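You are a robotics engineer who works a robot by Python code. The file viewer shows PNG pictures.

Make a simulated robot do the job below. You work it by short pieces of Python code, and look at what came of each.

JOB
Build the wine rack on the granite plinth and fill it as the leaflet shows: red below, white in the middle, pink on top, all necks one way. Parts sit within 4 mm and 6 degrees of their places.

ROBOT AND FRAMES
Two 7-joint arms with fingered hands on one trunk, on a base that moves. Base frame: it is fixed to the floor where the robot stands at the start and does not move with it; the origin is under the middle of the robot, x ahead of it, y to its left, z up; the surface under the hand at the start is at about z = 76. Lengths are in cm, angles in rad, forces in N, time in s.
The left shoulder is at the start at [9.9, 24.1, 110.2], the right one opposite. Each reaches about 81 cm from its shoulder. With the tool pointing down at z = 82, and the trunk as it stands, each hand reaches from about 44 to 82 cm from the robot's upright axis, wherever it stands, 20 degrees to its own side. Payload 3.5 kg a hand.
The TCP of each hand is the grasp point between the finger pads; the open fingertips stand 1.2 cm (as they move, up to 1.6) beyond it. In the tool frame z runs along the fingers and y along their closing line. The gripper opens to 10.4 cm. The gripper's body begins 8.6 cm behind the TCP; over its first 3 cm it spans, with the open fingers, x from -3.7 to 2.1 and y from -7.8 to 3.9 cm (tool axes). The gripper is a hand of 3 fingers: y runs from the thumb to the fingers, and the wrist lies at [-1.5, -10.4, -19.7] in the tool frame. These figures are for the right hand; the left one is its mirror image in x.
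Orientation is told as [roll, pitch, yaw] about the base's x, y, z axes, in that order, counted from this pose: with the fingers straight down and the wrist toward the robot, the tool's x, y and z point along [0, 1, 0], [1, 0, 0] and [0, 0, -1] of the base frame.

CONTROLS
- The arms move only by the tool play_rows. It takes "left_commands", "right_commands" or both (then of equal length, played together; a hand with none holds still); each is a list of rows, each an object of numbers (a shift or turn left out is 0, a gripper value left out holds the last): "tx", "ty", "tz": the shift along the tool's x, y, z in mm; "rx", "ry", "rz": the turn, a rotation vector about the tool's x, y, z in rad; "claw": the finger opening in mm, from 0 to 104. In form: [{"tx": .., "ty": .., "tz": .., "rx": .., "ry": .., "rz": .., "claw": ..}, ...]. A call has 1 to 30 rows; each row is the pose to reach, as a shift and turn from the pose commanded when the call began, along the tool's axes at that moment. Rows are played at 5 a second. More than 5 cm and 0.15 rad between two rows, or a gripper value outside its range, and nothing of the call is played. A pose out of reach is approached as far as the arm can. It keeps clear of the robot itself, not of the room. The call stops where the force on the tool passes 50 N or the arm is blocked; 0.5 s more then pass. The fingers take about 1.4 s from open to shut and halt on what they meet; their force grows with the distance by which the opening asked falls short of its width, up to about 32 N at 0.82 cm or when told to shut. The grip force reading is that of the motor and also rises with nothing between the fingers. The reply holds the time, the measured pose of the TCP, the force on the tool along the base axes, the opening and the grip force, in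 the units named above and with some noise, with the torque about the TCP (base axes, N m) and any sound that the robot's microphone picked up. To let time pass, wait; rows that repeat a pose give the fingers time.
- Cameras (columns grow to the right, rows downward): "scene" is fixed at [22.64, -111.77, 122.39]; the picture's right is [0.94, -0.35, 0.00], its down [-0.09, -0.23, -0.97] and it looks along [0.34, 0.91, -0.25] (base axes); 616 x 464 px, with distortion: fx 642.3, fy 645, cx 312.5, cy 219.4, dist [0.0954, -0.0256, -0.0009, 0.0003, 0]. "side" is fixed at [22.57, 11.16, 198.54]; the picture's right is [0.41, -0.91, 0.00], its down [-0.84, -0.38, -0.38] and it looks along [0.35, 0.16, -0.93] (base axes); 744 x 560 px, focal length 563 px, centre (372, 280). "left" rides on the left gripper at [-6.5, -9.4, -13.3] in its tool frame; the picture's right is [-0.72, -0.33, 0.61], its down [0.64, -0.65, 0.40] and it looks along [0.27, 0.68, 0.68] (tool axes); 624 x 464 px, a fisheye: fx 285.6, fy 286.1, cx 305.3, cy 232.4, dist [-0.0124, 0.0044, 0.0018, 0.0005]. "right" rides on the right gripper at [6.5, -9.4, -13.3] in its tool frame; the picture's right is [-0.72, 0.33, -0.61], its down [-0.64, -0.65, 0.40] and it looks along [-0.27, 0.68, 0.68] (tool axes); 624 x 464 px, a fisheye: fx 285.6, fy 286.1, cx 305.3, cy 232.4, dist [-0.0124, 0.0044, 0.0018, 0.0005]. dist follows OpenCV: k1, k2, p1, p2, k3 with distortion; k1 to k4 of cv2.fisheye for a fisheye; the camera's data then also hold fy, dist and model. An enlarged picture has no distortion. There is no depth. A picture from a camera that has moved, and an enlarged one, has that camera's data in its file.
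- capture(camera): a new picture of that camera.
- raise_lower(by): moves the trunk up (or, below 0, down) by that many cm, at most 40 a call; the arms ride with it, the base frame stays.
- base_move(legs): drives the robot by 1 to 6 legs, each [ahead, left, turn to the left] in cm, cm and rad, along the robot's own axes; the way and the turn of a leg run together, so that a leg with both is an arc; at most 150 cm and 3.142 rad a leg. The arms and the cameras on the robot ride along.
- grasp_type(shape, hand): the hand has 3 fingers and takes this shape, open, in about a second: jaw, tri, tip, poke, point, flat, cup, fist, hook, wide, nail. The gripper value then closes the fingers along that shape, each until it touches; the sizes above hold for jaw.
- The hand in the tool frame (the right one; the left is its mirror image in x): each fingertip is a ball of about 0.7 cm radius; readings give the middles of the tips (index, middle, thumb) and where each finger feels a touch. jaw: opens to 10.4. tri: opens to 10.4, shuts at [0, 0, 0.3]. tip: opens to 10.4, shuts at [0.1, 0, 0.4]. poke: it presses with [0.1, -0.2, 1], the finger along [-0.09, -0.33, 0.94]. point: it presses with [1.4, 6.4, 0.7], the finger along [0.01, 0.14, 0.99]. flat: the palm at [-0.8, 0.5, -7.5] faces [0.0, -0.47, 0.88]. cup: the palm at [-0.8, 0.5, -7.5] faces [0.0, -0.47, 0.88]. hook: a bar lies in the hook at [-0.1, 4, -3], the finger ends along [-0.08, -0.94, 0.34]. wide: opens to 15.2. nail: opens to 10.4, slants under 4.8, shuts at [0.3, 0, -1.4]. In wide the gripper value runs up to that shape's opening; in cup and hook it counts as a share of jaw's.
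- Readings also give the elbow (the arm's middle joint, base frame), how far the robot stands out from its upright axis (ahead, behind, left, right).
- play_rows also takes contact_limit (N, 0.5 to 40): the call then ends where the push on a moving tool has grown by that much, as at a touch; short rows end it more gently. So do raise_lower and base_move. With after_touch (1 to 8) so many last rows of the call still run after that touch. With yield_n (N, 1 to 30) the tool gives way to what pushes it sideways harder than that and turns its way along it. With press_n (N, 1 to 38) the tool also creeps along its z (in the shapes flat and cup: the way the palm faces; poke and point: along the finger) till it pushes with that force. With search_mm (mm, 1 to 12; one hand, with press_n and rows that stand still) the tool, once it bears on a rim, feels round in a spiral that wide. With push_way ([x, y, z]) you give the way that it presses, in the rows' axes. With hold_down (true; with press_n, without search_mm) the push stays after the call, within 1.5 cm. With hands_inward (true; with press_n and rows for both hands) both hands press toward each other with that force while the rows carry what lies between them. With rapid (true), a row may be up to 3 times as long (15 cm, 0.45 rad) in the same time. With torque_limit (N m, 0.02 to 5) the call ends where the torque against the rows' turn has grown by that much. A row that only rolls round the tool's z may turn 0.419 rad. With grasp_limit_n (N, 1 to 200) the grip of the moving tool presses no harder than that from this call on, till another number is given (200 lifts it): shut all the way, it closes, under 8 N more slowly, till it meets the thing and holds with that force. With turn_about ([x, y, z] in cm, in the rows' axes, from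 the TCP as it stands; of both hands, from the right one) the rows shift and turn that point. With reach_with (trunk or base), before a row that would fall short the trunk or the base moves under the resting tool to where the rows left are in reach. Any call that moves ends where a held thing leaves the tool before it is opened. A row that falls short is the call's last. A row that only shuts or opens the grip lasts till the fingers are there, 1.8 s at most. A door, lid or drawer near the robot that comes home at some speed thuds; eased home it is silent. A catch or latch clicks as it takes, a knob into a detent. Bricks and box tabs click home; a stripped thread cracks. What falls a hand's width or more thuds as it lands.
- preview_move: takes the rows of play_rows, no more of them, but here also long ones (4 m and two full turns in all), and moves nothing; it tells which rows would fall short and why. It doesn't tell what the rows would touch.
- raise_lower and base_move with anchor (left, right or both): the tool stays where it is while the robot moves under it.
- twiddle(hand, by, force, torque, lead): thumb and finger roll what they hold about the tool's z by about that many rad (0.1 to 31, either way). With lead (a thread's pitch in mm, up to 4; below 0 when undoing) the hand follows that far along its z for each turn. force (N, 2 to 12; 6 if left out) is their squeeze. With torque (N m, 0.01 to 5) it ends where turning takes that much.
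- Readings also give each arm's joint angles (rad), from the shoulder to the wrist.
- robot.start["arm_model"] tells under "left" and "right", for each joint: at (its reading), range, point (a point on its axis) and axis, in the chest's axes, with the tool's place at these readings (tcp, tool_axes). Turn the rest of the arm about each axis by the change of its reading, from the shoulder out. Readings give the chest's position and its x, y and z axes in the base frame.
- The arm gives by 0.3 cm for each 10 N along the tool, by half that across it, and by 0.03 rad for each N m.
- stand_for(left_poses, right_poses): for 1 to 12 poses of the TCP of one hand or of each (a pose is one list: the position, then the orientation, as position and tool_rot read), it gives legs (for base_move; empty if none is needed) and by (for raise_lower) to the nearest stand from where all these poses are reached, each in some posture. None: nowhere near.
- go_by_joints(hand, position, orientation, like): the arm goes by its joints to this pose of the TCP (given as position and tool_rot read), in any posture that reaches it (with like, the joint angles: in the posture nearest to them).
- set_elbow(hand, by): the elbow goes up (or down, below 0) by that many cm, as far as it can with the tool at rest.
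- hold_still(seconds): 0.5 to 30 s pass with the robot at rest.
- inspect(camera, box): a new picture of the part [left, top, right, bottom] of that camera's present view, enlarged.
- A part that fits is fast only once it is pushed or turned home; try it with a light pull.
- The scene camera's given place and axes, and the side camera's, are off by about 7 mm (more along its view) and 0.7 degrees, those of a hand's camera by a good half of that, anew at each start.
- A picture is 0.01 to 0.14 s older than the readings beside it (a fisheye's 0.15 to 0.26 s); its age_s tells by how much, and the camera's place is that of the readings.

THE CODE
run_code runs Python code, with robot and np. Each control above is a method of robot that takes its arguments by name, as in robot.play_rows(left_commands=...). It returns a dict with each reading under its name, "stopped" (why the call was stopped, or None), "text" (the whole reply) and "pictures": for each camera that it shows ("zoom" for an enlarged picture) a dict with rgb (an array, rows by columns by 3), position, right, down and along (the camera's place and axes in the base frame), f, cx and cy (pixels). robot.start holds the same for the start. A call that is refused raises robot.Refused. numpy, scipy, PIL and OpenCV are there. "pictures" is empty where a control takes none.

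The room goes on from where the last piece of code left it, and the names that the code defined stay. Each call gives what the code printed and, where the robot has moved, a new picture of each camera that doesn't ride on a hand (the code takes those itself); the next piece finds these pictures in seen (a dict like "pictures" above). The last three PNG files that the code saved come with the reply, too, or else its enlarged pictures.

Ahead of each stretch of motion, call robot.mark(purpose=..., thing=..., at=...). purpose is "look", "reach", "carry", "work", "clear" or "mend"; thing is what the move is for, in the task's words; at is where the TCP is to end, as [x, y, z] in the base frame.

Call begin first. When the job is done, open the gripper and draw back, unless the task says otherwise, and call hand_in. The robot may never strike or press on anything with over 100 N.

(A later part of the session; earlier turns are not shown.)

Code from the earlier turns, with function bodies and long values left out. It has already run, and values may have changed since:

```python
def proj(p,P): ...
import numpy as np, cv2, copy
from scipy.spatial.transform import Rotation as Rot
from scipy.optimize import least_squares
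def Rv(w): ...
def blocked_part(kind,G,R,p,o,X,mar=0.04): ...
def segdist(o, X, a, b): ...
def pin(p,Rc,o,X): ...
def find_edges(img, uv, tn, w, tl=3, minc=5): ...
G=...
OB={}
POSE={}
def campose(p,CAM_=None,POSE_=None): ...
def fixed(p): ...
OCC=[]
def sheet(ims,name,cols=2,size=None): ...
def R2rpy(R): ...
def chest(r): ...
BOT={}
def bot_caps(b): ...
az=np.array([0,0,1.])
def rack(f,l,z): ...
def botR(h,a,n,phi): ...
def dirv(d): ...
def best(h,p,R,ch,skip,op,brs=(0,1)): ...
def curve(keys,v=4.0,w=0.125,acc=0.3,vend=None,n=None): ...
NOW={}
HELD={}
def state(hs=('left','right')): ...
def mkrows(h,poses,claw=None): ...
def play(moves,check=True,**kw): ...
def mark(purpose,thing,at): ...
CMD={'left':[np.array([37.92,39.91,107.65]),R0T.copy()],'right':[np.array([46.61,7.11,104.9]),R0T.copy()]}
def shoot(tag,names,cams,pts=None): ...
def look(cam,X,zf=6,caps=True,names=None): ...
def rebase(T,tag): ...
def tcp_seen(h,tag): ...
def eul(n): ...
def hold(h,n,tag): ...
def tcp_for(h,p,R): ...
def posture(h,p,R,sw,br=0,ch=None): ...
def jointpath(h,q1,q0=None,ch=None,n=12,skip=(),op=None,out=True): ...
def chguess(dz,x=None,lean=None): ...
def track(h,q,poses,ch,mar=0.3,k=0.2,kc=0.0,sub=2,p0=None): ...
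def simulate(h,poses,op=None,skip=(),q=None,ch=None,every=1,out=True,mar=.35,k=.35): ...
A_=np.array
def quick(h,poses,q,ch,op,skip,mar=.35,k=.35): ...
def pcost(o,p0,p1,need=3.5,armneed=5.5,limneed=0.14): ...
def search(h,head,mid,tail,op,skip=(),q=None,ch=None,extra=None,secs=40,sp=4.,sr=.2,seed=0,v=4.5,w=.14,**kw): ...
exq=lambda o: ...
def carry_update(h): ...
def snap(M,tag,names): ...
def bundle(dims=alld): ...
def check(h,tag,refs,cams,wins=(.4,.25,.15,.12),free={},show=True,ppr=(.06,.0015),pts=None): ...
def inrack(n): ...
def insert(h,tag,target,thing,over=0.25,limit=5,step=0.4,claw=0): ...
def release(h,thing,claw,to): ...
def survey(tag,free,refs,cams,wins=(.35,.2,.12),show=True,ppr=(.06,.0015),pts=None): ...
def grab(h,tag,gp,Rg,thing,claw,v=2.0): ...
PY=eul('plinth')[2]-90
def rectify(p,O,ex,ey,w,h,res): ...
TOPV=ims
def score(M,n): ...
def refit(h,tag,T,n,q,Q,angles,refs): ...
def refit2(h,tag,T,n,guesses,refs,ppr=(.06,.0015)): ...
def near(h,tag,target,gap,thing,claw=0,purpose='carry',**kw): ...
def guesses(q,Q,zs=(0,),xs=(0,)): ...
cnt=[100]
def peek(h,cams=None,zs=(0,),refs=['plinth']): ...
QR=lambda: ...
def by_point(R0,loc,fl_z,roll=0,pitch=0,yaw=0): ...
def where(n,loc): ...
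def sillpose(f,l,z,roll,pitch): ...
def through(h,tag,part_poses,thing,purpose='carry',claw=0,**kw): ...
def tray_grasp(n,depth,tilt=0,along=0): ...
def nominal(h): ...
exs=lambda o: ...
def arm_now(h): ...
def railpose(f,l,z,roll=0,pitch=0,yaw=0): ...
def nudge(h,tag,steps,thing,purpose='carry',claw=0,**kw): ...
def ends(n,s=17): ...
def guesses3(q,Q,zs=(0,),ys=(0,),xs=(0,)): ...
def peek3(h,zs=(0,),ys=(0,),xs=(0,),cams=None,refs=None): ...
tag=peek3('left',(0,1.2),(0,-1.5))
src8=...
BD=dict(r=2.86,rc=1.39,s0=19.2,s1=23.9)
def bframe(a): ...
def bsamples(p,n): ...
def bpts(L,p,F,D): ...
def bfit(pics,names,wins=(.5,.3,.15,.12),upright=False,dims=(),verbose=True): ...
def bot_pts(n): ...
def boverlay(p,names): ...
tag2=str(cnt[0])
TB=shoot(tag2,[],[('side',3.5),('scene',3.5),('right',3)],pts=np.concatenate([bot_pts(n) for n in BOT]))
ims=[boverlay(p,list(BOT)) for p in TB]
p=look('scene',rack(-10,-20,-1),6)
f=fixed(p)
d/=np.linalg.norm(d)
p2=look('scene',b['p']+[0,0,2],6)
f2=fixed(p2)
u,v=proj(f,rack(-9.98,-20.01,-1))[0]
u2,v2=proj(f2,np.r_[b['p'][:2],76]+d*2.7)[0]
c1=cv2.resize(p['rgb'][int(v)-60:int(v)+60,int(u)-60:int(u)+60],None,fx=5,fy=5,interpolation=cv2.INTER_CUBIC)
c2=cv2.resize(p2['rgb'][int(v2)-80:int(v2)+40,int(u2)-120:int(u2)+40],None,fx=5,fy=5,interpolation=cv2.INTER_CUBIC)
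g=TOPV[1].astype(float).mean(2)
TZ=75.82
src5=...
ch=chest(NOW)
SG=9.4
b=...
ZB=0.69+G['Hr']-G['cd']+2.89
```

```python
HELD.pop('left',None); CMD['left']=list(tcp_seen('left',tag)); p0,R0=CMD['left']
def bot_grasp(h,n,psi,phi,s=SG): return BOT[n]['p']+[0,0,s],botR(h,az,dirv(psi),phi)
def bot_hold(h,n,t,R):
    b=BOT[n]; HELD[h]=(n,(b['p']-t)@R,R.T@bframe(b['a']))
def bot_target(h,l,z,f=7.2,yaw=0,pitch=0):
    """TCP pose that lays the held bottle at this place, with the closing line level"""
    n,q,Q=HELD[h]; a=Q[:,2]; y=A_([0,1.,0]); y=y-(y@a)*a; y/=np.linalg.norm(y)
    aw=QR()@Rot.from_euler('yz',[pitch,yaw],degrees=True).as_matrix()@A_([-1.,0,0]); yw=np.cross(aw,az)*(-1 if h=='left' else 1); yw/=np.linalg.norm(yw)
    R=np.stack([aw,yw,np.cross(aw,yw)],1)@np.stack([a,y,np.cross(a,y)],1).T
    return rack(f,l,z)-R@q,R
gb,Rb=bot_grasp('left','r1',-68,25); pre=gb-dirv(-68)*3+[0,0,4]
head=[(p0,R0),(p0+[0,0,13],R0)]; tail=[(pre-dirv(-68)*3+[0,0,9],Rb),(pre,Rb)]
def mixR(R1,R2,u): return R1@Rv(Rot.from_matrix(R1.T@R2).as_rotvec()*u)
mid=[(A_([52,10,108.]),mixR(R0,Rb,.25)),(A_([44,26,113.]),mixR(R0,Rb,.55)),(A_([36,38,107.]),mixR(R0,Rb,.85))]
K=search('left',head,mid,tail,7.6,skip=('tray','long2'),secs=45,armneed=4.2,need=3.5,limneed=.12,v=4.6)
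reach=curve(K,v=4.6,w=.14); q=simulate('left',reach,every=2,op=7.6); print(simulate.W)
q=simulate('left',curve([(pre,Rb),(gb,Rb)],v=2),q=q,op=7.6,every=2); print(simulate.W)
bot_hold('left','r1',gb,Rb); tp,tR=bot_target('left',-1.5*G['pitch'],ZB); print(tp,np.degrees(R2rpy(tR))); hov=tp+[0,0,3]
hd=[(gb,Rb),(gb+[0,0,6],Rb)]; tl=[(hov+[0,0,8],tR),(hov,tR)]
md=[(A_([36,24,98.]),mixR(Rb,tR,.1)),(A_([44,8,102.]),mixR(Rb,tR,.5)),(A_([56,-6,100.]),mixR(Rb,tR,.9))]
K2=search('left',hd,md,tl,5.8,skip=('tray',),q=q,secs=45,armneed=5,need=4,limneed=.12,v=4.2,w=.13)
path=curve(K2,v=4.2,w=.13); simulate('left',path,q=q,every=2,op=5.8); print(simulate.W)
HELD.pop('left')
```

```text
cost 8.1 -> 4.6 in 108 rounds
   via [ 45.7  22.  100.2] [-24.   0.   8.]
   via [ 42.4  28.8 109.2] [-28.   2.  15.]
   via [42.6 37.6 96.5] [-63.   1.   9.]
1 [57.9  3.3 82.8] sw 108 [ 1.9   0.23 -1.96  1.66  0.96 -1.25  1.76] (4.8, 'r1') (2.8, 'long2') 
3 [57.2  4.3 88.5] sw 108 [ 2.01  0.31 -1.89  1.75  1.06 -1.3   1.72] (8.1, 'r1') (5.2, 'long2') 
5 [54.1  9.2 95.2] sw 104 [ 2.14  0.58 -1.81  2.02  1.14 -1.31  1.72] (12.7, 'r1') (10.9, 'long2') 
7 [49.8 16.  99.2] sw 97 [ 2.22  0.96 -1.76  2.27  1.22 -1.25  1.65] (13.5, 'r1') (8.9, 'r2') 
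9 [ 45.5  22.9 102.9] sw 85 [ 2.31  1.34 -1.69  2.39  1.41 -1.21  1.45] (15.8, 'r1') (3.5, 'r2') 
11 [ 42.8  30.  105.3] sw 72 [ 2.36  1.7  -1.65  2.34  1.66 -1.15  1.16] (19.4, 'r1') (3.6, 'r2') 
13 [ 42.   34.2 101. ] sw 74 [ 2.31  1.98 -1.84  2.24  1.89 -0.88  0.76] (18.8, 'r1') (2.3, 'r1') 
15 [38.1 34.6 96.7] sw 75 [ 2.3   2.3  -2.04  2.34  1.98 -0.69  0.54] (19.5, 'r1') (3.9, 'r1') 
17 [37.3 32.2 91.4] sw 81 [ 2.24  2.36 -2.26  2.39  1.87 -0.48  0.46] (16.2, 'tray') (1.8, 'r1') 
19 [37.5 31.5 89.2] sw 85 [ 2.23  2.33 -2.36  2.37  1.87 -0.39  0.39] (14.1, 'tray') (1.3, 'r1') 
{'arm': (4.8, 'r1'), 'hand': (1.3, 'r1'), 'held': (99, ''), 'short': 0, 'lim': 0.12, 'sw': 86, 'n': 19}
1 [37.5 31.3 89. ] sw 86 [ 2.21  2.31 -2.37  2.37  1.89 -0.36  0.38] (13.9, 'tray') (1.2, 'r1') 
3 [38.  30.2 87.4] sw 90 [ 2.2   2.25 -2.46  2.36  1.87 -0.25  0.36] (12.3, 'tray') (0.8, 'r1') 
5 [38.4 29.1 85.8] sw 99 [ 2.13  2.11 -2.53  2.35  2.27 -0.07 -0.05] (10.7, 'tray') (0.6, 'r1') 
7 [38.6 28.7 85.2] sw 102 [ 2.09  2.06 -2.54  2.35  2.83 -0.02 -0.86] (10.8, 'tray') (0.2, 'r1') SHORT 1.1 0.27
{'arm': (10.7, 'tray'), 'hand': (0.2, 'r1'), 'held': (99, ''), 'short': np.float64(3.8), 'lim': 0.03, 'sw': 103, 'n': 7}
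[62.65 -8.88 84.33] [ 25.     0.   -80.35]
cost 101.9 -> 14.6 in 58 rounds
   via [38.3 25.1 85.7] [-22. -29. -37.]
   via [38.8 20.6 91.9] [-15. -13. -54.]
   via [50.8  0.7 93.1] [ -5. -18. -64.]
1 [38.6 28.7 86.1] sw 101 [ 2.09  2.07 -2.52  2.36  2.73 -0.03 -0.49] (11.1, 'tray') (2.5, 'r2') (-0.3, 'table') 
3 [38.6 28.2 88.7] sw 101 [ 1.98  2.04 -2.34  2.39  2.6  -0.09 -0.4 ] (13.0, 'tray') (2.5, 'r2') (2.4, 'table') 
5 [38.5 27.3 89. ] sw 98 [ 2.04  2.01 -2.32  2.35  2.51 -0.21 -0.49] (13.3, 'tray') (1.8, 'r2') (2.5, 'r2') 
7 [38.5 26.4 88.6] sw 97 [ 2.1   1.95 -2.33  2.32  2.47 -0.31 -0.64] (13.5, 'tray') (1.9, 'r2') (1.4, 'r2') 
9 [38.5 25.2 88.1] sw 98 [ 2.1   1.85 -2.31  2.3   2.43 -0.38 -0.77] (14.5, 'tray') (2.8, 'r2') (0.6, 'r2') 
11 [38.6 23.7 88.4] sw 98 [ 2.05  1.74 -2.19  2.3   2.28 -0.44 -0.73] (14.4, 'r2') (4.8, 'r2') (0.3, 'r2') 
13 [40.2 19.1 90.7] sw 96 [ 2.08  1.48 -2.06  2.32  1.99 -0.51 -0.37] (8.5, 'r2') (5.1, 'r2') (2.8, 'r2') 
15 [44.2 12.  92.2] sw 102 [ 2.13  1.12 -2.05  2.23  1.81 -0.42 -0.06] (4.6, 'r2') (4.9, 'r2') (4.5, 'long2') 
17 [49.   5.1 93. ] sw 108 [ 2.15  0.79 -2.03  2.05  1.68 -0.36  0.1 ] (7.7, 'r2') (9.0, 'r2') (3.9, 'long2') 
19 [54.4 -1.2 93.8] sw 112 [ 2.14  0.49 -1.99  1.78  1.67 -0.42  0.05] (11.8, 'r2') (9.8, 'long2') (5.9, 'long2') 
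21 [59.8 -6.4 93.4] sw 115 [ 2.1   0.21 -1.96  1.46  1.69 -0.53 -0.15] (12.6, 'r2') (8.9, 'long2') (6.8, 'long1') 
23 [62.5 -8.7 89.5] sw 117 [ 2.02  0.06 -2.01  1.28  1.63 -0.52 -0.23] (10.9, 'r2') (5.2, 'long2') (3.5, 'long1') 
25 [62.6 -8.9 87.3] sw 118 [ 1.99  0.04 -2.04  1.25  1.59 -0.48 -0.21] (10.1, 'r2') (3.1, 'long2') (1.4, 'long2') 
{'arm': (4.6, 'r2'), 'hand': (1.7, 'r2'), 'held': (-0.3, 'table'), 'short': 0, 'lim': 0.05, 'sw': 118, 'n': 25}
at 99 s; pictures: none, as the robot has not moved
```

```python
def scan(h,n,start,q0,vias,place,cvias,psis,phis,op=7.6,skip=('tray',),ch=None,top=12,up0=13,lift=6):
    ch=ch or chest(NOW); out=[]; p0,R0=start
    for phi in phis:
        for psi in psis:
            gb,Rb=bot_grasp(h,n,psi,phi); pre=gb-dirv(psi)*3+[0,0,4]
            K=[(p0,R0),(p0+[0,0,up0],R0)]+[(A_(v[:3],float),mixR(R0,Rb,v[3])) for v in vias]+[(pre-dirv(psi)*3+[0,0,9],Rb),(pre,Rb)]
            HELD.pop(h,None); a=curve(K,v=4.6,w=.14); b=curve([(pre,Rb),(gb,Rb)],v=2); o=quick(h,a+b,q0,ch,op,skip)
            bot_hold(h,n,gb,Rb); tp,tR=bot_target(h,*place); hov=tp+[0,0,3]
            K2=[(gb,Rb),(gb+[0,0,lift],Rb)]+[(A_(v[:3],float),mixR(Rb,tR,v[3])) for v in cvias]+[(hov+[0,0,8],tR),(hov,tR)]
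            o2=quick(h,curve(K2,v=4.2,w=.13),o['Q'][-1],ch,5.8,skip); HELD.pop(h)
            s=min(o['lim'].min(),o2['lim'].min(),.25)*4-max(0,max(o['dq'].max(),o2['dq'].max())-.3)*3-max(o['err'].max(),o2['err'].max())*10+min(0,o['hand'][-4:].min())-max(0,4-min(o['arm'].min(),o2['arm'].min()))*.15
            out.append((round(s,2),phi,psi,'lim %.2f %.2f dq %.2f %.2f hand %.1f arm %.1f %.1f body %.1f %.1f'%(o['lim'].min(),o2['lim'].min(),o['dq'].max(),o2['dq'].max(),o['hand'][-4:].min(),o['arm'].min(),o2['arm'].min(),o['body'].min(),o2['body'].min()),np.round(o['Q'][-1],2),np.round(o2['Q'][-1],2)))
    for r in sorted(out,key=lambda r:-r[0])[:top]: print(*r)
qn=NOW['left_joint angles']; cv=[(36,24,99,.1),(44,8,103,.5),(56,-6,100,.9)]
for vias in([(52,10,108,.25),(44,26,113,.55),(36,38,107,.85)],[(50,8,108,.6),(44,26,116,1),(38,40,112,1)],[(54,10,108,.0),(50,30,113,.1),(42,46,107,.6)]):
    print(vias); scan('left','r1',(p0,R0),qn,vias,(-1.5*G['pitch'],ZB),cv,range(-100,-29,10),(0,15,30,45),skip=('tray','long2'),top=5)
```

```text
[(52, 10, 108, 0.25), (44, 26, 113, 0.55), (36, 38, 107, 0.85)]
0.13 30 -100 lim 0.09 0.12 dq 0.25 0.18 hand -0.2 arm 6.4 9.6 body 11.3 9.2 [ 2.14  1.74 -2.45  2.01  2.77 -0.61 -0.56] [ 1.91  0.08 -1.91  1.33  1.24 -0.57 -0.04]
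0.04 30 -90 lim 0.06 0.01 dq 0.23 0.20 hand 0.6 arm 6.4 7.1 body 11.3 9.2 [ 2.21  1.91 -2.5   2.13  2.52 -0.46 -0.32] [ 1.8   0.11 -1.75  1.33  1.16 -0.69 -0.12]
-0.32 45 -100 lim 0.32 -0.00 dq 0.22 0.16 hand -0.3 arm 6.4 9.2 body 11.3 7.0 [ 2.06  1.8  -2.25  2.17  2.15 -0.53 -0.07] [ 1.9   0.09 -1.97  1.5   0.64 -0.67  0.39]
-0.37 30 -80 lim 0.02 -0.09 dq 0.21 0.21 hand 0.6 arm 6.4 9.4 body 11.3 7.9 [ 2.3   2.09 -2.54  2.25  2.04 -0.37  0.13] [ 1.9   0.09 -1.89  1.33  1.24 -0.59 -0.05]
-0.38 45 -90 lim 0.23 -0.09 dq 0.20 0.16 hand 0.4 arm 6.4 10.2 body 11.3 6.0 [ 2.09  1.9  -2.28  2.29  1.8  -0.43  0.32] [ 1.93  0.07 -2.02  1.5   0.64 -0.64  0.45]
[(50, 8, 108, 0.6), (44, 26, 116, 1), (38, 40, 112, 1)]
0.05 30 -100 lim 0.07 0.11 dq 0.21 0.18 hand -0.2 arm 6.4 9.5 body 11.3 9.2 [ 2.1   1.74 -2.42  2.01  2.79 -0.6  -0.58] [ 1.9   0.09 -1.9   1.33  1.24 -0.58 -0.05]
0.04 30 -90 lim 0.11 0.01 dq 0.20 0.21 hand 0.6 arm 6.4 6.6 body 11.3 9.2 [ 2.14  1.88 -2.45  2.13  2.61 -0.44 -0.39] [ 1.77  0.12 -1.71  1.33  1.14 -0.71 -0.14]
-0.32 45 -100 lim 0.34 -0.00 dq 0.17 0.17 hand -0.3 arm 6.4 7.5 body 11.3 7.0 [ 1.9   1.77 -2.11  2.17  2.22 -0.49 -0.12] [ 1.83  0.11 -1.88  1.5   0.64 -0.71  0.29]
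-0.38 30 -80 lim 0.06 -0.09 dq 0.20 0.26 hand 0.6 arm 6.4 6.3 body 11.3 7.9 [ 2.22  2.04 -2.51  2.25  2.18 -0.31  0.01] [ 1.76  0.12 -1.69  1.33  1.13 -0.73 -0.15]
-0.38 45 -90 lim 0.23 -0.09 dq 0.17 0.16 hand 0.4 arm 6.4 9.2 body 11.3 6.0 [ 1.99  1.87 -2.21  2.29  1.84 -0.39  0.29] [ 1.9   0.09 -1.97  1.5   0.64 -0.67  0.39]
[(54, 10, 108, 0.0), (50, 30, 113, 0.1), (42, 46, 107, 0.6)]
0.17 30 -100 lim 0.10 0.12 dq 0.17 0.18 hand -0.2 arm 6.4 9.7 body 11.3 9.2 [ 2.15  1.75 -2.46  2.01  2.76 -0.61 -0.55] [ 1.91  0.08 -1.91  1.33  1.25 -0.57 -0.04]
0.05 30 -90 lim 0.04 0.01 dq 0.17 0.20 hand 0.6 arm 6.4 7.6 body 11.3 9.2 [ 2.25  1.92 -2.52  2.13  2.47 -0.47 -0.28] [ 1.82  0.11 -1.78  1.33  1.18 -0.66 -0.1 ]
-0.32 45 -100 lim 0.28 -0.00 dq 0.18 0.16 hand -0.3 arm 6.4 9.5 body 11.3 7.0 [ 2.1   1.8  -2.27  2.17  2.14 -0.54 -0.05] [ 1.91  0.08 -1.98  1.5   0.64 -0.66  0.41]
-0.37 30 -80 lim 0.01 -0.09 dq 0.18 0.20 hand 0.6 arm 6.4 10.2 body 11.3 7.9 [ 2.33  2.11 -2.55  2.25  2.   -0.39  0.16] [ 1.93  0.08 -1.94  1.33  1.26 -0.55 -0.03]
-0.38 45 -90 lim 0.23 -0.09 dq 0.17 0.16 hand 0.4 arm 6.4 10.5 body 11.3 6.0 [ 2.12  1.91 -2.31  2.29  1.78 -0.44  0.33] [ 1.94  0.07 -2.03  1.5   0.64 -0.63  0.46]
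at 99 s; pictures: none, as the robot has not moved
```

```python
def hand_caps(h,p,R,opening=10.4):
    sx=1 if h=='right' else -1; T=lambda x,y,z:p+R@np.array([sx*x,y,z]); g=opening/2+0.7; u=g-2.3
    C=[(T(-1.5,-10.4,-19.7),T(-1.5,-6.5,-14.5),4.0),(T(-1,-6,-14),T(-0.6,0.6,-9.2),2.9),
       (T(0,-3.2,-9),T(0,-(4.1+.3*u),-5.6),1.7),(T(0,-(4.25+.3*u),-4.5),T(0,-(3.13+.72*u),-1.2),1.05),(T(0,-(3.13+.72*u),-1.2),T(0,-g,.4),.8)]
    for x,dy in((.6,0),(-1.1,.3)):
        C+=[(T(x*1.2,2.5,-7.3),T(x*1.1,3.9+.67*u+dy,-3.2),1.0),(T(x*1.1,3.9+.67*u+dy,-3.2),T(x,3.45+.79*u+dy/2,-.7),.8),(T(x,3.45+.79*u+dy/2,-.7),T(x,g,.45),.75)]
    return C+[(T(0,-8,-15),T(6.8,-10,-14.2),1.5),(T(6.9,-10.3,-14.3),T(6.9,-10.4,-14.4),2.4)]
PSI,PHI=-87,37
gb,Rb=bot_grasp('left','r1',PSI,PHI); pre=gb-dirv(PSI)*4.5+[0,0,4.5]
head=[(p0,R0),(p0+[0,0,13],R0)]; tail=[(pre-dirv(PSI)*3+[0,0,6],Rb),(pre,Rb)]
mid=[(A_([52,10,108.]),mixR(R0,Rb,.5)),(A_([44,28,114.]),mixR(R0,Rb,.9)),(A_([38,42,106.]),Rb)]
exe=lambda o:max(0,-2.15-o['Q'][-1,2])*15
K=search('left',head,mid,tail,7.3,skip=('tray','long2'),secs=45,armneed=4.2,need=4.5,limneed=.15,v=4.6,extra=exe)
reach=curve(K,v=4.6,w=.14); q=simulate('left',reach,every=2,op=7.3); print(simulate.W)
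q=simulate('left',curve([(pre,Rb),(gb,Rb)],v=2),q=q,op=7.3,every=2); print(simulate.W)
bot_hold('left','r1',gb,Rb); tp,tR=bot_target('left',-1.5*G['pitch'],ZB); print(tp,np.degrees(R2rpy(tR))); hov=tp+[0,0,3]
hd=[(gb,Rb),(gb+[-.5,0,8],Rb)]; tl=[(hov+[0,0,8],tR),(hov,tR)]
md=[(A_([37,24,102.]),mixR(Rb,tR,.1)),(A_([46,10,106.]),mixR(Rb,tR,.5)),(A_([58,-6,100.]),mixR(Rb,tR,.9))]
K2=search('left',hd,md,tl,5.8,skip=('tray',),q=q,secs=60,armneed=5,need=4.5,limneed=.1,v=4.2,w=.13)
path=curve(K2,v=4.2,w=.13); simulate('left',path,q=q,every=2,op=5.8); print(simulate.W)
HELD.pop('left')
```

```text
cost 5.0 -> 4.1 in 107 rounds
   via [46.9 13.3 98.7] [-25.  10.  -1.]
   via [ 42.6  25.6 104.6] [-46.   2.  -2.]
   via [ 39.   25.5 106.8] [-38.   5.  -4.]
1 [57.9  3.3 82.8] sw 108 [ 1.9   0.23 -1.96  1.66  0.96 -1.25  1.76] (4.8, 'r1') (2.8, 'long2') 
3 [57.3  3.9 88.6] sw 108 [ 2.01  0.3  -1.88  1.74  1.07 -1.29  1.71] (8.0, 'r1') (5.2, 'long2') 
5 [53.6  7.5 95.6] sw 103 [ 2.12  0.57 -1.77  1.97  1.23 -1.26  1.64] (12.7, 'r1') (11.0, 'long2') 
7 [48.2 13.8 99.1] sw 93 [ 2.13  1.01 -1.68  2.23  1.39 -1.09  1.49] (13.1, 'r1') (9.6, 'r2') 
9 [ 44.1  21.  102.5] sw 83 [ 2.13  1.46 -1.61  2.32  1.7  -0.94  1.13] (14.2, 'r1') (5.2, 'r2') 
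11 [ 39.6  27.6 104.2] sw 75 [ 2.17  1.77 -1.57  2.31  1.98 -1.01  0.78] (18.9, 'r1') (3.7, 'r2') 
13 [38.5 33.1 97.5] sw 81 [ 2.13  2.01 -1.82  2.24  2.1  -0.85  0.37] (18.4, 'r1') (3.5, 'r1') 
15 [38.3 33.9 91.8] sw 87 [ 2.14  2.06 -2.07  2.18  2.17 -0.72  0.14] (17.6, 'r1') (2.8, 'r1') 
17 [38.4 33.2 89.7] sw 89 [ 2.15  2.05 -2.16  2.18  2.16 -0.65  0.09] (16.7, 'r1') (2.1, 'r1') 
{'arm': (4.8, 'r1'), 'hand': (2.1, 'r1'), 'held': (99, ''), 'short': 0, 'lim': 0.2, 'sw': 90, 'n': 17}
1 [38.4 33.  89.5] sw 90 [ 2.15  2.04 -2.17  2.18  2.16 -0.64  0.09] (16.5, 'r1') (2.0, 'r1') 
3 [38.4 31.6 88.2] sw 92 [ 2.14  2.02 -2.23  2.21  2.14 -0.56  0.08] (15.3, 'r1') (1.2, 'r1') 
5 [38.5 29.8 86.3] sw 96 [ 2.12  1.96 -2.31  2.23  2.12 -0.44  0.06] (13.6, 'tray') (0.7, 'r1') 
7 [38.6 28.8 85.4] sw 99 [ 2.08  1.92 -2.34  2.24  2.15 -0.36  0.03] (12.7, 'tray') (0.7, 'r1') 
8 [38.6 28.7 85.2] sw 100 [ 2.07  1.91 -2.34  2.24  2.16 -0.34  0.01] (12.5, 'tray') (0.7, 'r1') 
{'arm': (12.5, 'tray'), 'hand': (0.7, 'r1'), 'held': (99, ''), 'short': 0, 'lim': 0.22, 'sw': 101, 'n': 8}
[62.65 -8.88 84.33] [ 37.     0.   -80.35]
cost 16.4 -> 6.0 in 118 rounds
   via [37.6 24.5 86.6] [-25. -19. -31.]
   via [46.4 15.6 96.1] [-17. -17. -33.]
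   via [53.3 -0.8 94.9] [-13. -20. -45.]
1 [38.5 28.7 86.1] sw 100 [ 2.02  1.92 -2.28  2.26  2.15 -0.35  0.05] (13.4, 'tray') (1.5, 'r2') (-0.2, 'table') 
3 [38.2 27.9 90.2] sw 95 [ 1.98  1.94 -2.08  2.34  2.06 -0.45  0.14] (18.0, 'tray') (1.6, 'r2') (3.9, 'table') 
5 [38.4 26.  90.3] sw 94 [ 2.01  1.88 -2.08  2.36  2.   -0.45  0.01] (17.6, 'r2') (1.9, 'r2') (2.8, 'r2') 
7 [39.7 23.2 89.9] sw 95 [ 2.01  1.73 -2.07  2.38  1.82 -0.4   0.01] (14.2, 'r2') (3.7, 'r2') (1.5, 'r2') 
9 [43.9 17.6 92.9] sw 95 [ 2.05  1.42 -1.98  2.38  1.37 -0.43  0.53] (8.6, 'r2') (4.5, 'r2') (3.9, 'r2') 
11 [48.1 10.7 95.1] sw 98 [ 2.05  1.09 -1.89  2.27  1.15 -0.48  0.86] (7.8, 'r2') (6.5, 'r2') (4.4, 'long2') 
13 [52.2  3.4 95.3] sw 101 [ 2.04  0.77 -1.85  2.07  1.07 -0.51  0.89] (9.2, 'r2') (11.4, 'r2') (4.5, 'long2') 
15 [55.6 -1.6 95.2] sw 107 [ 2.09  0.52 -1.9   1.87  1.11 -0.52  0.71] (11.5, 'r2') (10.6, 'long2') (5.9, 'long2') 
17 [58.4 -4.8 94.8] sw 113 [ 2.13  0.33 -1.96  1.71  1.16 -0.52  0.5 ] (13.2, 'r2') (10.0, 'long2') (7.0, 'long1') 
19 [61.  -7.4 93.3] sw 119 [ 2.13  0.16 -2.02  1.55  1.16 -0.51  0.33] (13.5, 'r2') (8.9, 'long2') (6.5, 'long1') 
21 [62.5 -8.8 89.5] sw 121 [ 2.06  0.06 -2.07  1.44  1.03 -0.5   0.29] (11.8, 'r2') (5.3, 'long2') (3.5, 'long1') 
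23 [62.6 -8.9 87.3] sw 120 [ 2.01  0.04 -2.08  1.42  0.96 -0.5   0.32] (10.5, 'r2') (3.2, 'long2') (1.4, 'long2') 
{'arm': (7.7, 'r2'), 'hand': (1.5, 'r2'), 'held': (-0.2, 'table'), 'short': 0, 'lim': 0.12, 'sw': 120, 'n': 23}
at 99 s; pictures: none, as the robot has not moved
```

```python
K=[K[0],K[1]]+[(p+[0,0,dz],R) for (p,R),dz in zip(K[2:5],(2,3,2))]+K[5:]
reach=curve(K,v=4.4,w=.14); q=simulate('left',reach,every=3,op=7.3); print(simulate.W)
r=release('left','second long rail',30,p0)
mark('reach','first red wine bottle',gb)
r=play({'left':(reach,list(np.interp(np.arange(len(reach)),[2,7],[30,73])))}); state(['left'])
def newtag(): cnt[0]+=1; return str(cnt[0])
tag=newtag()
survey(tag,{'sillA':[0,1,5],'sillB':[0,1,5],'long1':range(6),'long2':range(6)},['plinth'],[('side',6),('scene',6),('right',5),('left',4)],wins=(.3,.2,.12,.1),show=False)
for n in('sillA','sillB','long1','long2'): print(n,inrack(n))
TB=shoot(tag,[],[('side',5),('scene',4),('left',2.5)],pts=np.concatenate([bot_pts(n) for n in('r1','r2','r3')])); rebase(TB,tag)
bfit(TB,['r1','r2','r3'],upright=True); print(tcp_seen('left',tag)[0],pre)
ims=[boverlay(p,['r1','r2','r3']) for p in TB]; sheet(ims[:6],'a.png',3,size=.7)
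```

```text
1 [57.9  3.3 82.8] sw 108 [ 1.9   0.23 -1.96  1.66  0.96 -1.25  1.76] (4.8, 'r1') (2.8, 'long2') 
4 [56.1  5.  92.5] sw 106 [ 2.07  0.39 -1.83  1.82  1.15 -1.3   1.67] (10.3, 'r1') (8.4, 'long2') 
7 [ 49.1  12.6 100.3] sw 94 [ 2.16  0.93 -1.67  2.18  1.41 -1.15  1.51] (14.5, 'r1') (11.7, 'r2') 
10 [ 43.2  22.7 106.2] sw 79 [ 2.18  1.52 -1.54  2.28  1.85 -1.    1.04] (17.9, 'r1') (6.5, 'r2') 
13 [ 38.7  31.3 101.3] sw 77 [ 2.15  1.94 -1.68  2.27  2.06 -0.94  0.55] (19.1, 'r1') (2.8, 'r1') 
16 [38.3 33.9 91.8] sw 87 [ 2.15  2.06 -2.07  2.18  2.16 -0.72  0.14] (17.6, 'r1') (2.8, 'r1') 
18 [38.4 33.2 89.7] sw 89 [ 2.16  2.05 -2.16  2.18  2.16 -0.65  0.09] (16.7, 'r1') (2.1, 'r1') 
{'arm': (4.8, 'r1'), 'hand': (2.1, 'r1'), 'held': (99, ''), 'short': 0, 'lim': 0.22, 'sw': 90, 'n': 18}
left pos [38.39 33.15 89.64] rpy [-53.17   0.17   2.98] | cmd err [ 0.03 -0.03 -0.08] [-0.18  0.16 -0.02] | fk-pos [ 0.04 -0.14 -0.13] 
   F [0.2, 0.6, -0.5] M [-0.01, -0.01, 0.02] grip 7.22 0.1 q [2.129, 2.047, -2.131, 2.187, 2.18, -0.651, 0.082] sw 90
t 104.9 chest [8.22, -0.1, 110.1] lean 13.1 base [0.15, 0.03, 0.0] stopped: None
   {'side120': (884, 0.024), 'scene120': (587, 0.014), 'right120': (916, 0.019), 'left120': (269, 0.029)}
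[('left120', array([ 0.02,  0.14, -0.07]), array([-0.03,  0.06,  0.27])), ('right120', array([-0.01, -0.08,  0.04]), array([0.01, 0.01, 0.05]))]
sillA (array([ 0.02, 17.02, -1.15]), array([  0.  ,   0.  , 179.92]))
sillB (array([  0.05, -17.03,  -1.12]), array([ 0. ,  0. , -0.3]))
long1 (array([ 4.86, -0.05,  0.69]), array([-0.57,  0.  , 90.07]))
long2 (array([-4.72,  0.01,  0.71]), array([-0.63,  0.02, 90.05]))
r1 [38.56 28.5  75.82] [0. 0. 1.] sd [0.01 0.01] {'side': (94, 115), 'scene': (68, 109), 'left': (94, 161)}
r2 [48.33 29.52 75.82] [0. 0. 1.] sd [0.01 0.01] {'side': (65, 104), 'scene': (92, 108), 'left': (79, 141)}
r3 [57.53 34.41 75.82] [0. 0. 1.] sd [0.01 0.01] {'side': (97, 110), 'scene': (82, 107), 'left': (62, 83)}
[38.43 33.23 89.45] [38.36 33.18 89.72]
at 105 s; pictures: scene, side, a.png
```

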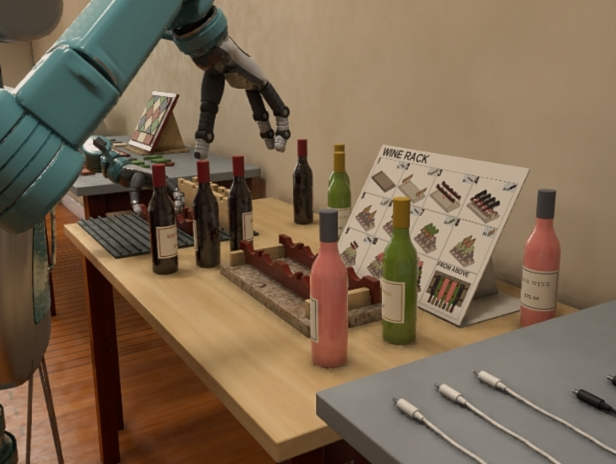

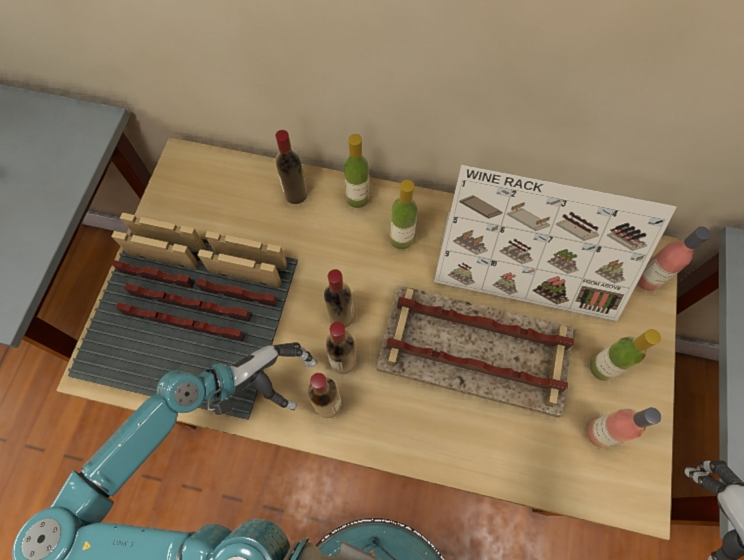

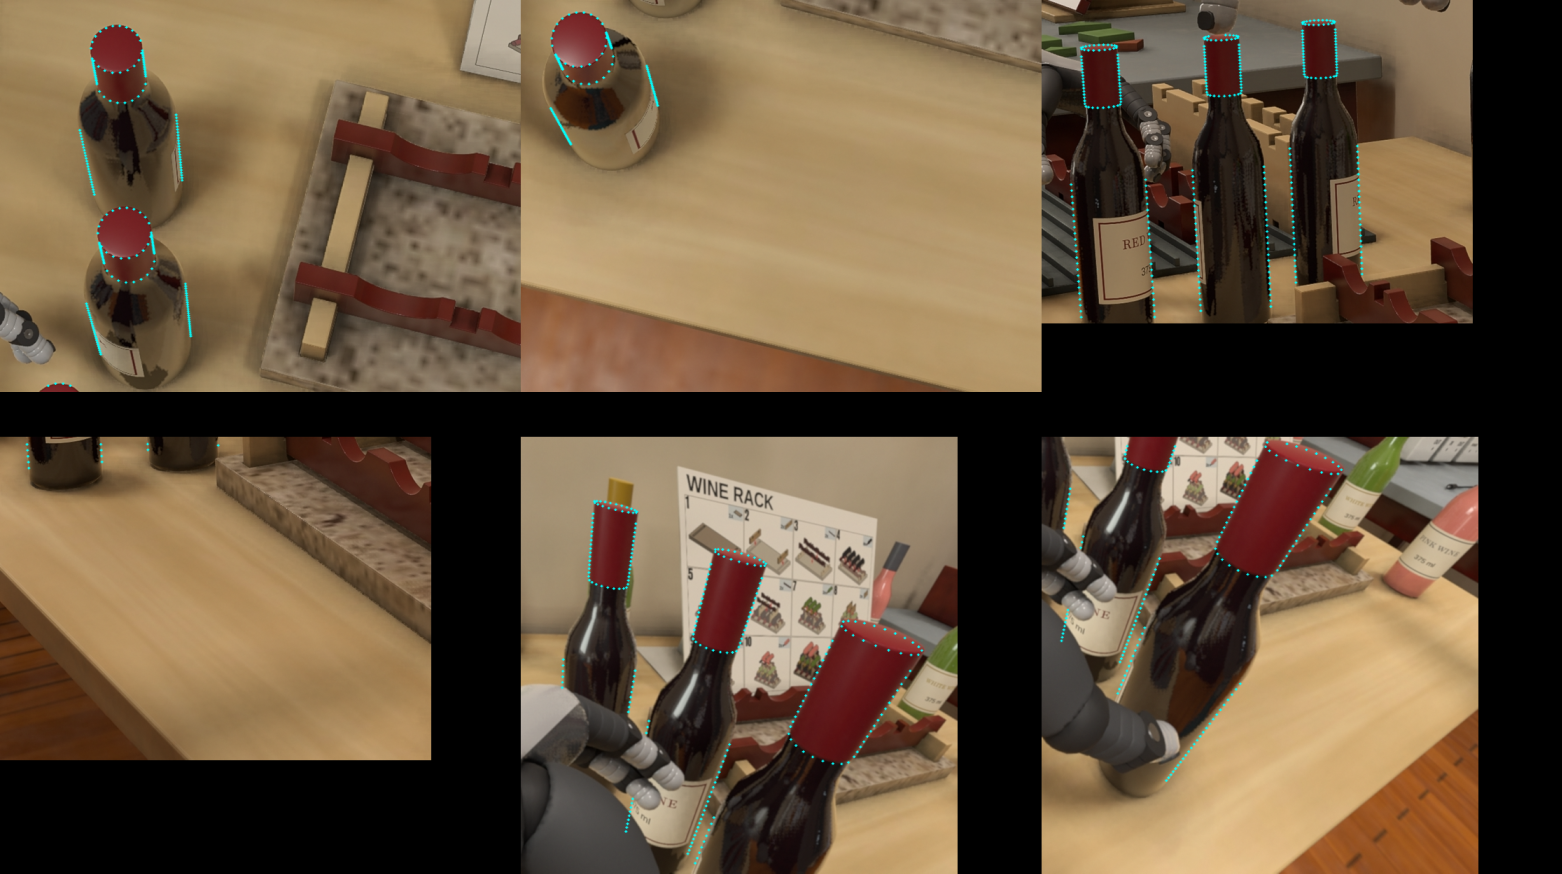

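```python
import inspect as _i
a=[robot.capture(camera=c)['pictures'][c]['rgb'] for c in ('scene','side','left','right')]
sheet([np.asarray(x).astype(np.uint8) for x in a],'now.png',2)
```

```text
## play (moves, check=True, **kw) moves: hand -> (poses, claw) ('items', 'mkrows', 'robot', 'preview_move', 'startswith', 'print', 'play_rows', 'note', 'any', 'np', 'array', 'float', 'CMD', 'list', 'pose') ('moves', 'check', 'kw', 'h', 'm', 'a', 't', 'r') ['moves: hand -> (poses, claw)', '_commands', 'text', 'every row is in reach', 'NOT PLAYED:', 'stopped', 0, -1, 1]

## search (h, head, mid, tail, op, skip=(), q=None, ch=None, extra=None, secs=40, sp=4.0, sr=0.2, seed=0, v=4.5, w=0.14, **kw) moves the middle control poses so that the path is short and clear ('NOW', 'chest', 'np', 'random', 'default_rng', 'len', 'log', 'arange', 'sum', 'zeros', 'eye', 'copy', 'time', 'linalg', 'cholesky', 'standard_normal', 'T', 'array', 'argsort', 'print', 'round', 'degrees', 'R2rpy') ('h', 'head', 'mid', 'tail', 'op', 'skip', 'q', 'ch', 'extra', 'secs', 'sp', 'sr', 'seed', 'v', 'w', 'kw', 'rs', 'f', 'n', 'lam', 'mu', 'wts', 'mean', 'C', 'sig', 'bx', 'bf', 'f0', 't0', 'g', 'Lc', 'Y', 'y', 'F', 'i', 'K', 'p', 'R') ['moves the middle control poses so that the path is short and clear', '_joint angles', 6, 14, 0.5, 1, 1.0, 0, 0.85, 0.15, 1e-09, 0.975, 'cost %.1f -> %.1f in %d rounds', '   via']

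## report (h, p, R, ch, name='', skip=(), op=3, br=None) None ('solutions', 'print', 'arm_clear', 'body_clear', 'clear', 'hand_caps', 'np', 'array', 'float', 'range', 'any', 'rngs', 'SW') ('h', 'p', 'R', 'ch', 'name', 'skip', 'op', 'br', 's', 'ac', 'bc', 'b') ['out of reach', 'd=%.1f', 'd', 'hand', 4, 'mar', 0.08, 0, 'room', 2.5, -0.6]

## curve (keys, v=4.0, w=0.125, acc=0.3, vend=None, n=None) keys: (p,R) control poses of a clamped B-spline; gives the rows' poses (without the first) ('np', 'array', 'float', 'len', 'Rot', 'from_matrix', 'T', 'as_rotvec', 'min', 'r_', 'zeros', 'linspace', 'ones', 'BSpline', 'c_', 'from_rotvec', 'maximum', 'linalg', 'norm', 'diff', 'inv', 'magnitude', 'cumsum', 'minimum', 'sqrt', 'max', 'int', 'ceil', 'interp', 'Rv') ('keys', 'v', 'w', 'acc', 'vend', 'n', 'k', 'P', 'Rm', 'W', 'm', 'kn', 'u', 'X', 'Rs', 'ds', 's', 'sm', 'vel', 't', 'N', 'uu', 'Y', 'y') ["keys: (p,R) control poses of a clamped B-spline; gives the rows' poses (without the first)", 0, 2, 1, 4, 3, 5, 7, 400, -1, 1e-09, 0.7]

## bfit (pics, names, wins=(0.5, 0.3, 0.15, 0.12), upright=False, dims=(), verbose=True) None ('astype', 'np', 'float32', 'bsamples', 'find_edges', 'maximum', 'any', 'append', 'dict', 'campose', 'bframe', 'BOT', 'least_squares', 'zeros', 'len', 'x', 'BD', 'update', 'sqrt', 'diag', 'linalg', 'inv', 'jac', 'T', 'enumerate', 'zip', 'setdefault', 'sum', 'values', 'print', 'items', 'int', 'abs', 'concatenate', 'bot_caps', 'OCC') ('pics', 'names', 'wins', 'upright', 'dims', 'verbose', 'win', 'p', 'n', 's', 'q', 'nr', 'ok', 'g', 'res', 'B', 'D', 'rr', 'sd', 'out', 'j', 'st', 't', 'v', 'k', 'b') ['_f', 'rgb', 'uv', 'tn', 'sc', 2.0, 'tl', 2.5, 'L', 'a', 2, 5, 20, 0.0001, True, 0, 1, 'n', 'p', 'cam', 'sd', 0.05]

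## quick (h, poses, q, ch, op, skip, mar=0.35, k=0.35) cheap cost terms along a path ('ARM', 'np', 'array', 'float', 'range', 'fk', 'vstack', 'cross', 'T', 'r_', 'linalg', 'svd', 'maximum', 'clip', 'append', 'copy', 'norm', 'minimum', 'linspace', 'concatenate', 'full', 'eye', 'zeros', 'spheres', 'hand_caps', 'held_caps', 'tuple', 'HELD', 'dict', 'min', 'abs', 'diff', 'max') ('h', 'poses', 'q', 'ch', 'op', 'skip', 'mar', 'k', 'rng', 'out', 'CS', 'p', 'R', 'it', 't', 'Rt', 'P', 'A', '_', 'J', 'dR', 'e', 'u', 's', 'vt', 'dq', 'nv', 'o', 'Q', 'err', 'lim', 'T', 'XA', 'rA', 'I', 'z', 'Cl', 'rl', 'hc', 'W', 'sk', 'dmin', 'bodyd', 'XH', 'C', 'r') ['cheap cost terms along a path', 'rng', 3, 20, 0.5, 6, 0.001, 2, 0, 1, -0.5, 0.42, 7, 0.3, 0.7, 4, 5, 5.8, 4.9, 2.0, 'held', 'body']

at 105 s; pictures: now.png
```

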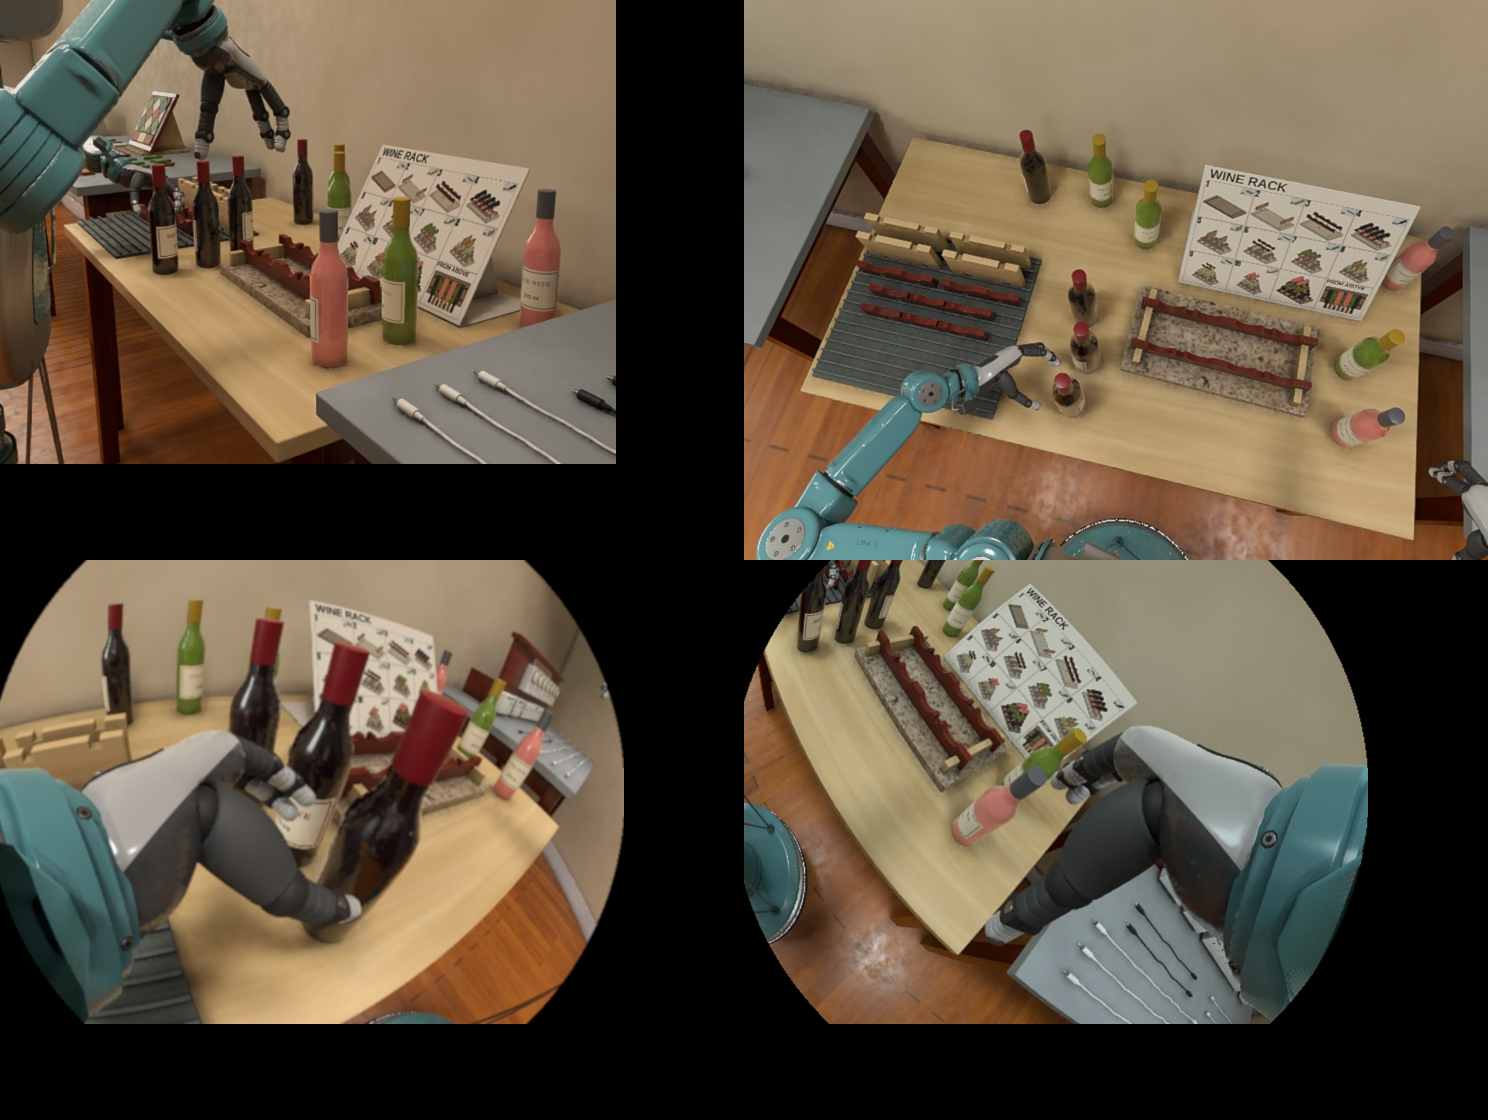

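```python
ims=[]
for box in ([430,155,560,255],[555,165,685,265],[425,220,555,320],[540,230,670,330]):
    ims.append(np.asarray(robot.inspect(camera='side',box=box)['pictures']['zoom']['rgb']).astype(np.uint8))
sheet(ims,'leaf.png',2)
```

```text
at 105 s; pictures: leaf.png
```

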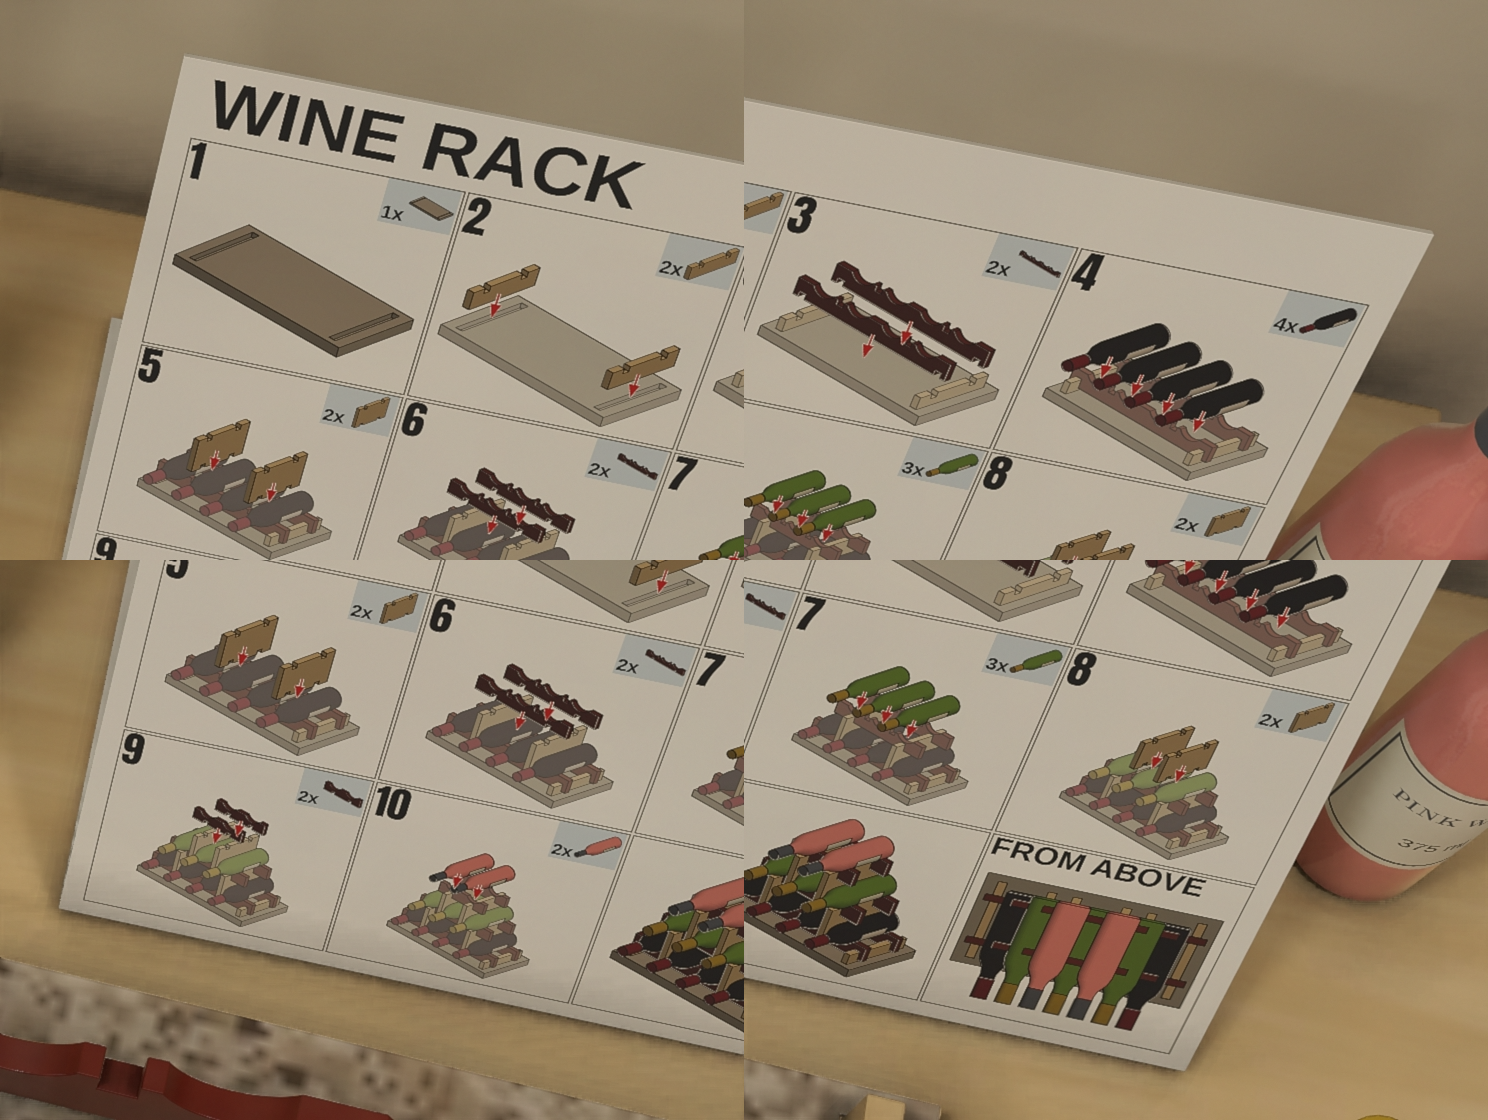

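```python
h='left'
gb,Rb=bot_grasp(h,'r1',-87,37)
t,R=tcp_seen(h,tag); print(t,np.degrees(Rot.from_matrix(R.T@Rb).as_rotvec()),gb,(gb-t)@Rb)
CMD[h]=[t,R]
ps=curve([(t,R),(gb-dirv(-87)*1.2+[0,0,1.0],Rb),(gb,Rb)],v=2.0)
q1=simulate(h,ps,7.2,skip=('r1',))
print(simulate.W)
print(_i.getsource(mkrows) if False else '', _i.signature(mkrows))
try: print(K2)
except Exception as e: print(e)
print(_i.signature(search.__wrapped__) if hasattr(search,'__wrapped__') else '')
import dis
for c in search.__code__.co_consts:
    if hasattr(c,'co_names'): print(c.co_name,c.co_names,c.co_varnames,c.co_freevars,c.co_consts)
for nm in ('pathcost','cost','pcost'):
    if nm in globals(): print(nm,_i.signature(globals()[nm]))
```

```text
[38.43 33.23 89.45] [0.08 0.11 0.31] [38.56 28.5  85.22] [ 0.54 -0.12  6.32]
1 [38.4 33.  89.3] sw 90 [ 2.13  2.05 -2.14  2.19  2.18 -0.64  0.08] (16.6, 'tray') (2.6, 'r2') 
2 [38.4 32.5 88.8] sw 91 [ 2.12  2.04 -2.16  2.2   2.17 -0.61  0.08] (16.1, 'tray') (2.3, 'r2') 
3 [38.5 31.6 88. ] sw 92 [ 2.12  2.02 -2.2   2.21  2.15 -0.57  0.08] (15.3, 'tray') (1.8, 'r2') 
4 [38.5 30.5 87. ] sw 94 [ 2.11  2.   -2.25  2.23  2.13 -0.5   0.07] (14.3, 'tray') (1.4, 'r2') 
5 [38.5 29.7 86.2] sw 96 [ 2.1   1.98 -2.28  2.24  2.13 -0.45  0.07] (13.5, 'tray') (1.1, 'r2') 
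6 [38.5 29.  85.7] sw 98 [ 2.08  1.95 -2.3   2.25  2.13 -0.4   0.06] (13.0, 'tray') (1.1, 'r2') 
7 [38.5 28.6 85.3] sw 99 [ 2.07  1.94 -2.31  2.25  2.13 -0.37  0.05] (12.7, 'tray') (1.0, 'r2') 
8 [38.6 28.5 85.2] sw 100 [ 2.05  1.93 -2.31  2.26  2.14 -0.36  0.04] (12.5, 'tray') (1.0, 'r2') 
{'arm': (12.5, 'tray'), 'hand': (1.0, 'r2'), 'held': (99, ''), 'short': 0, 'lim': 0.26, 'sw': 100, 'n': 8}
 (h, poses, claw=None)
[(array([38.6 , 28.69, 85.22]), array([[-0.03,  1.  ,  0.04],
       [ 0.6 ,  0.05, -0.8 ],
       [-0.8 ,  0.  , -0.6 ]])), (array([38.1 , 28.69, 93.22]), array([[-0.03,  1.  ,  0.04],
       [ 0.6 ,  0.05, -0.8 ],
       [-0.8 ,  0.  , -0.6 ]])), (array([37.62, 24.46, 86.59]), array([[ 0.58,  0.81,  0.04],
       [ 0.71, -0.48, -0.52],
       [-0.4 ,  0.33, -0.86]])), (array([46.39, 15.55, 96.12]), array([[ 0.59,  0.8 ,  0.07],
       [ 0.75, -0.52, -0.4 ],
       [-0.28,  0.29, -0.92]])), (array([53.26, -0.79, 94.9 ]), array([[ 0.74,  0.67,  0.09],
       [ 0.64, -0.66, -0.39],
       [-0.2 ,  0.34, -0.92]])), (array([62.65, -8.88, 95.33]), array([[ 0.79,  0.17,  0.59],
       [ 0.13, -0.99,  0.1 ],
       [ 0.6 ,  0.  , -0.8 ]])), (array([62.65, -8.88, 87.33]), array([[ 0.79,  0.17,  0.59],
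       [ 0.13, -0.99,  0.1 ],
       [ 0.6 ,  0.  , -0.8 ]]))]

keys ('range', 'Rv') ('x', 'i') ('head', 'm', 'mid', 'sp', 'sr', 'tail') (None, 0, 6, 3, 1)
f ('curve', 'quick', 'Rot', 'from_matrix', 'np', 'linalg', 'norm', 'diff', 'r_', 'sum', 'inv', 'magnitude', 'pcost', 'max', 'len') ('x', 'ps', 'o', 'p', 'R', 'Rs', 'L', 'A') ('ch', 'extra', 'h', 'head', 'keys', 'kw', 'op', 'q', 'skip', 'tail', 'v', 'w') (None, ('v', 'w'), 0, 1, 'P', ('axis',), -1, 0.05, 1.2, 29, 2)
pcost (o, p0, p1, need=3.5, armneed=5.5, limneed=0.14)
at 105 s; pictures: none, as the robot has not moved
```

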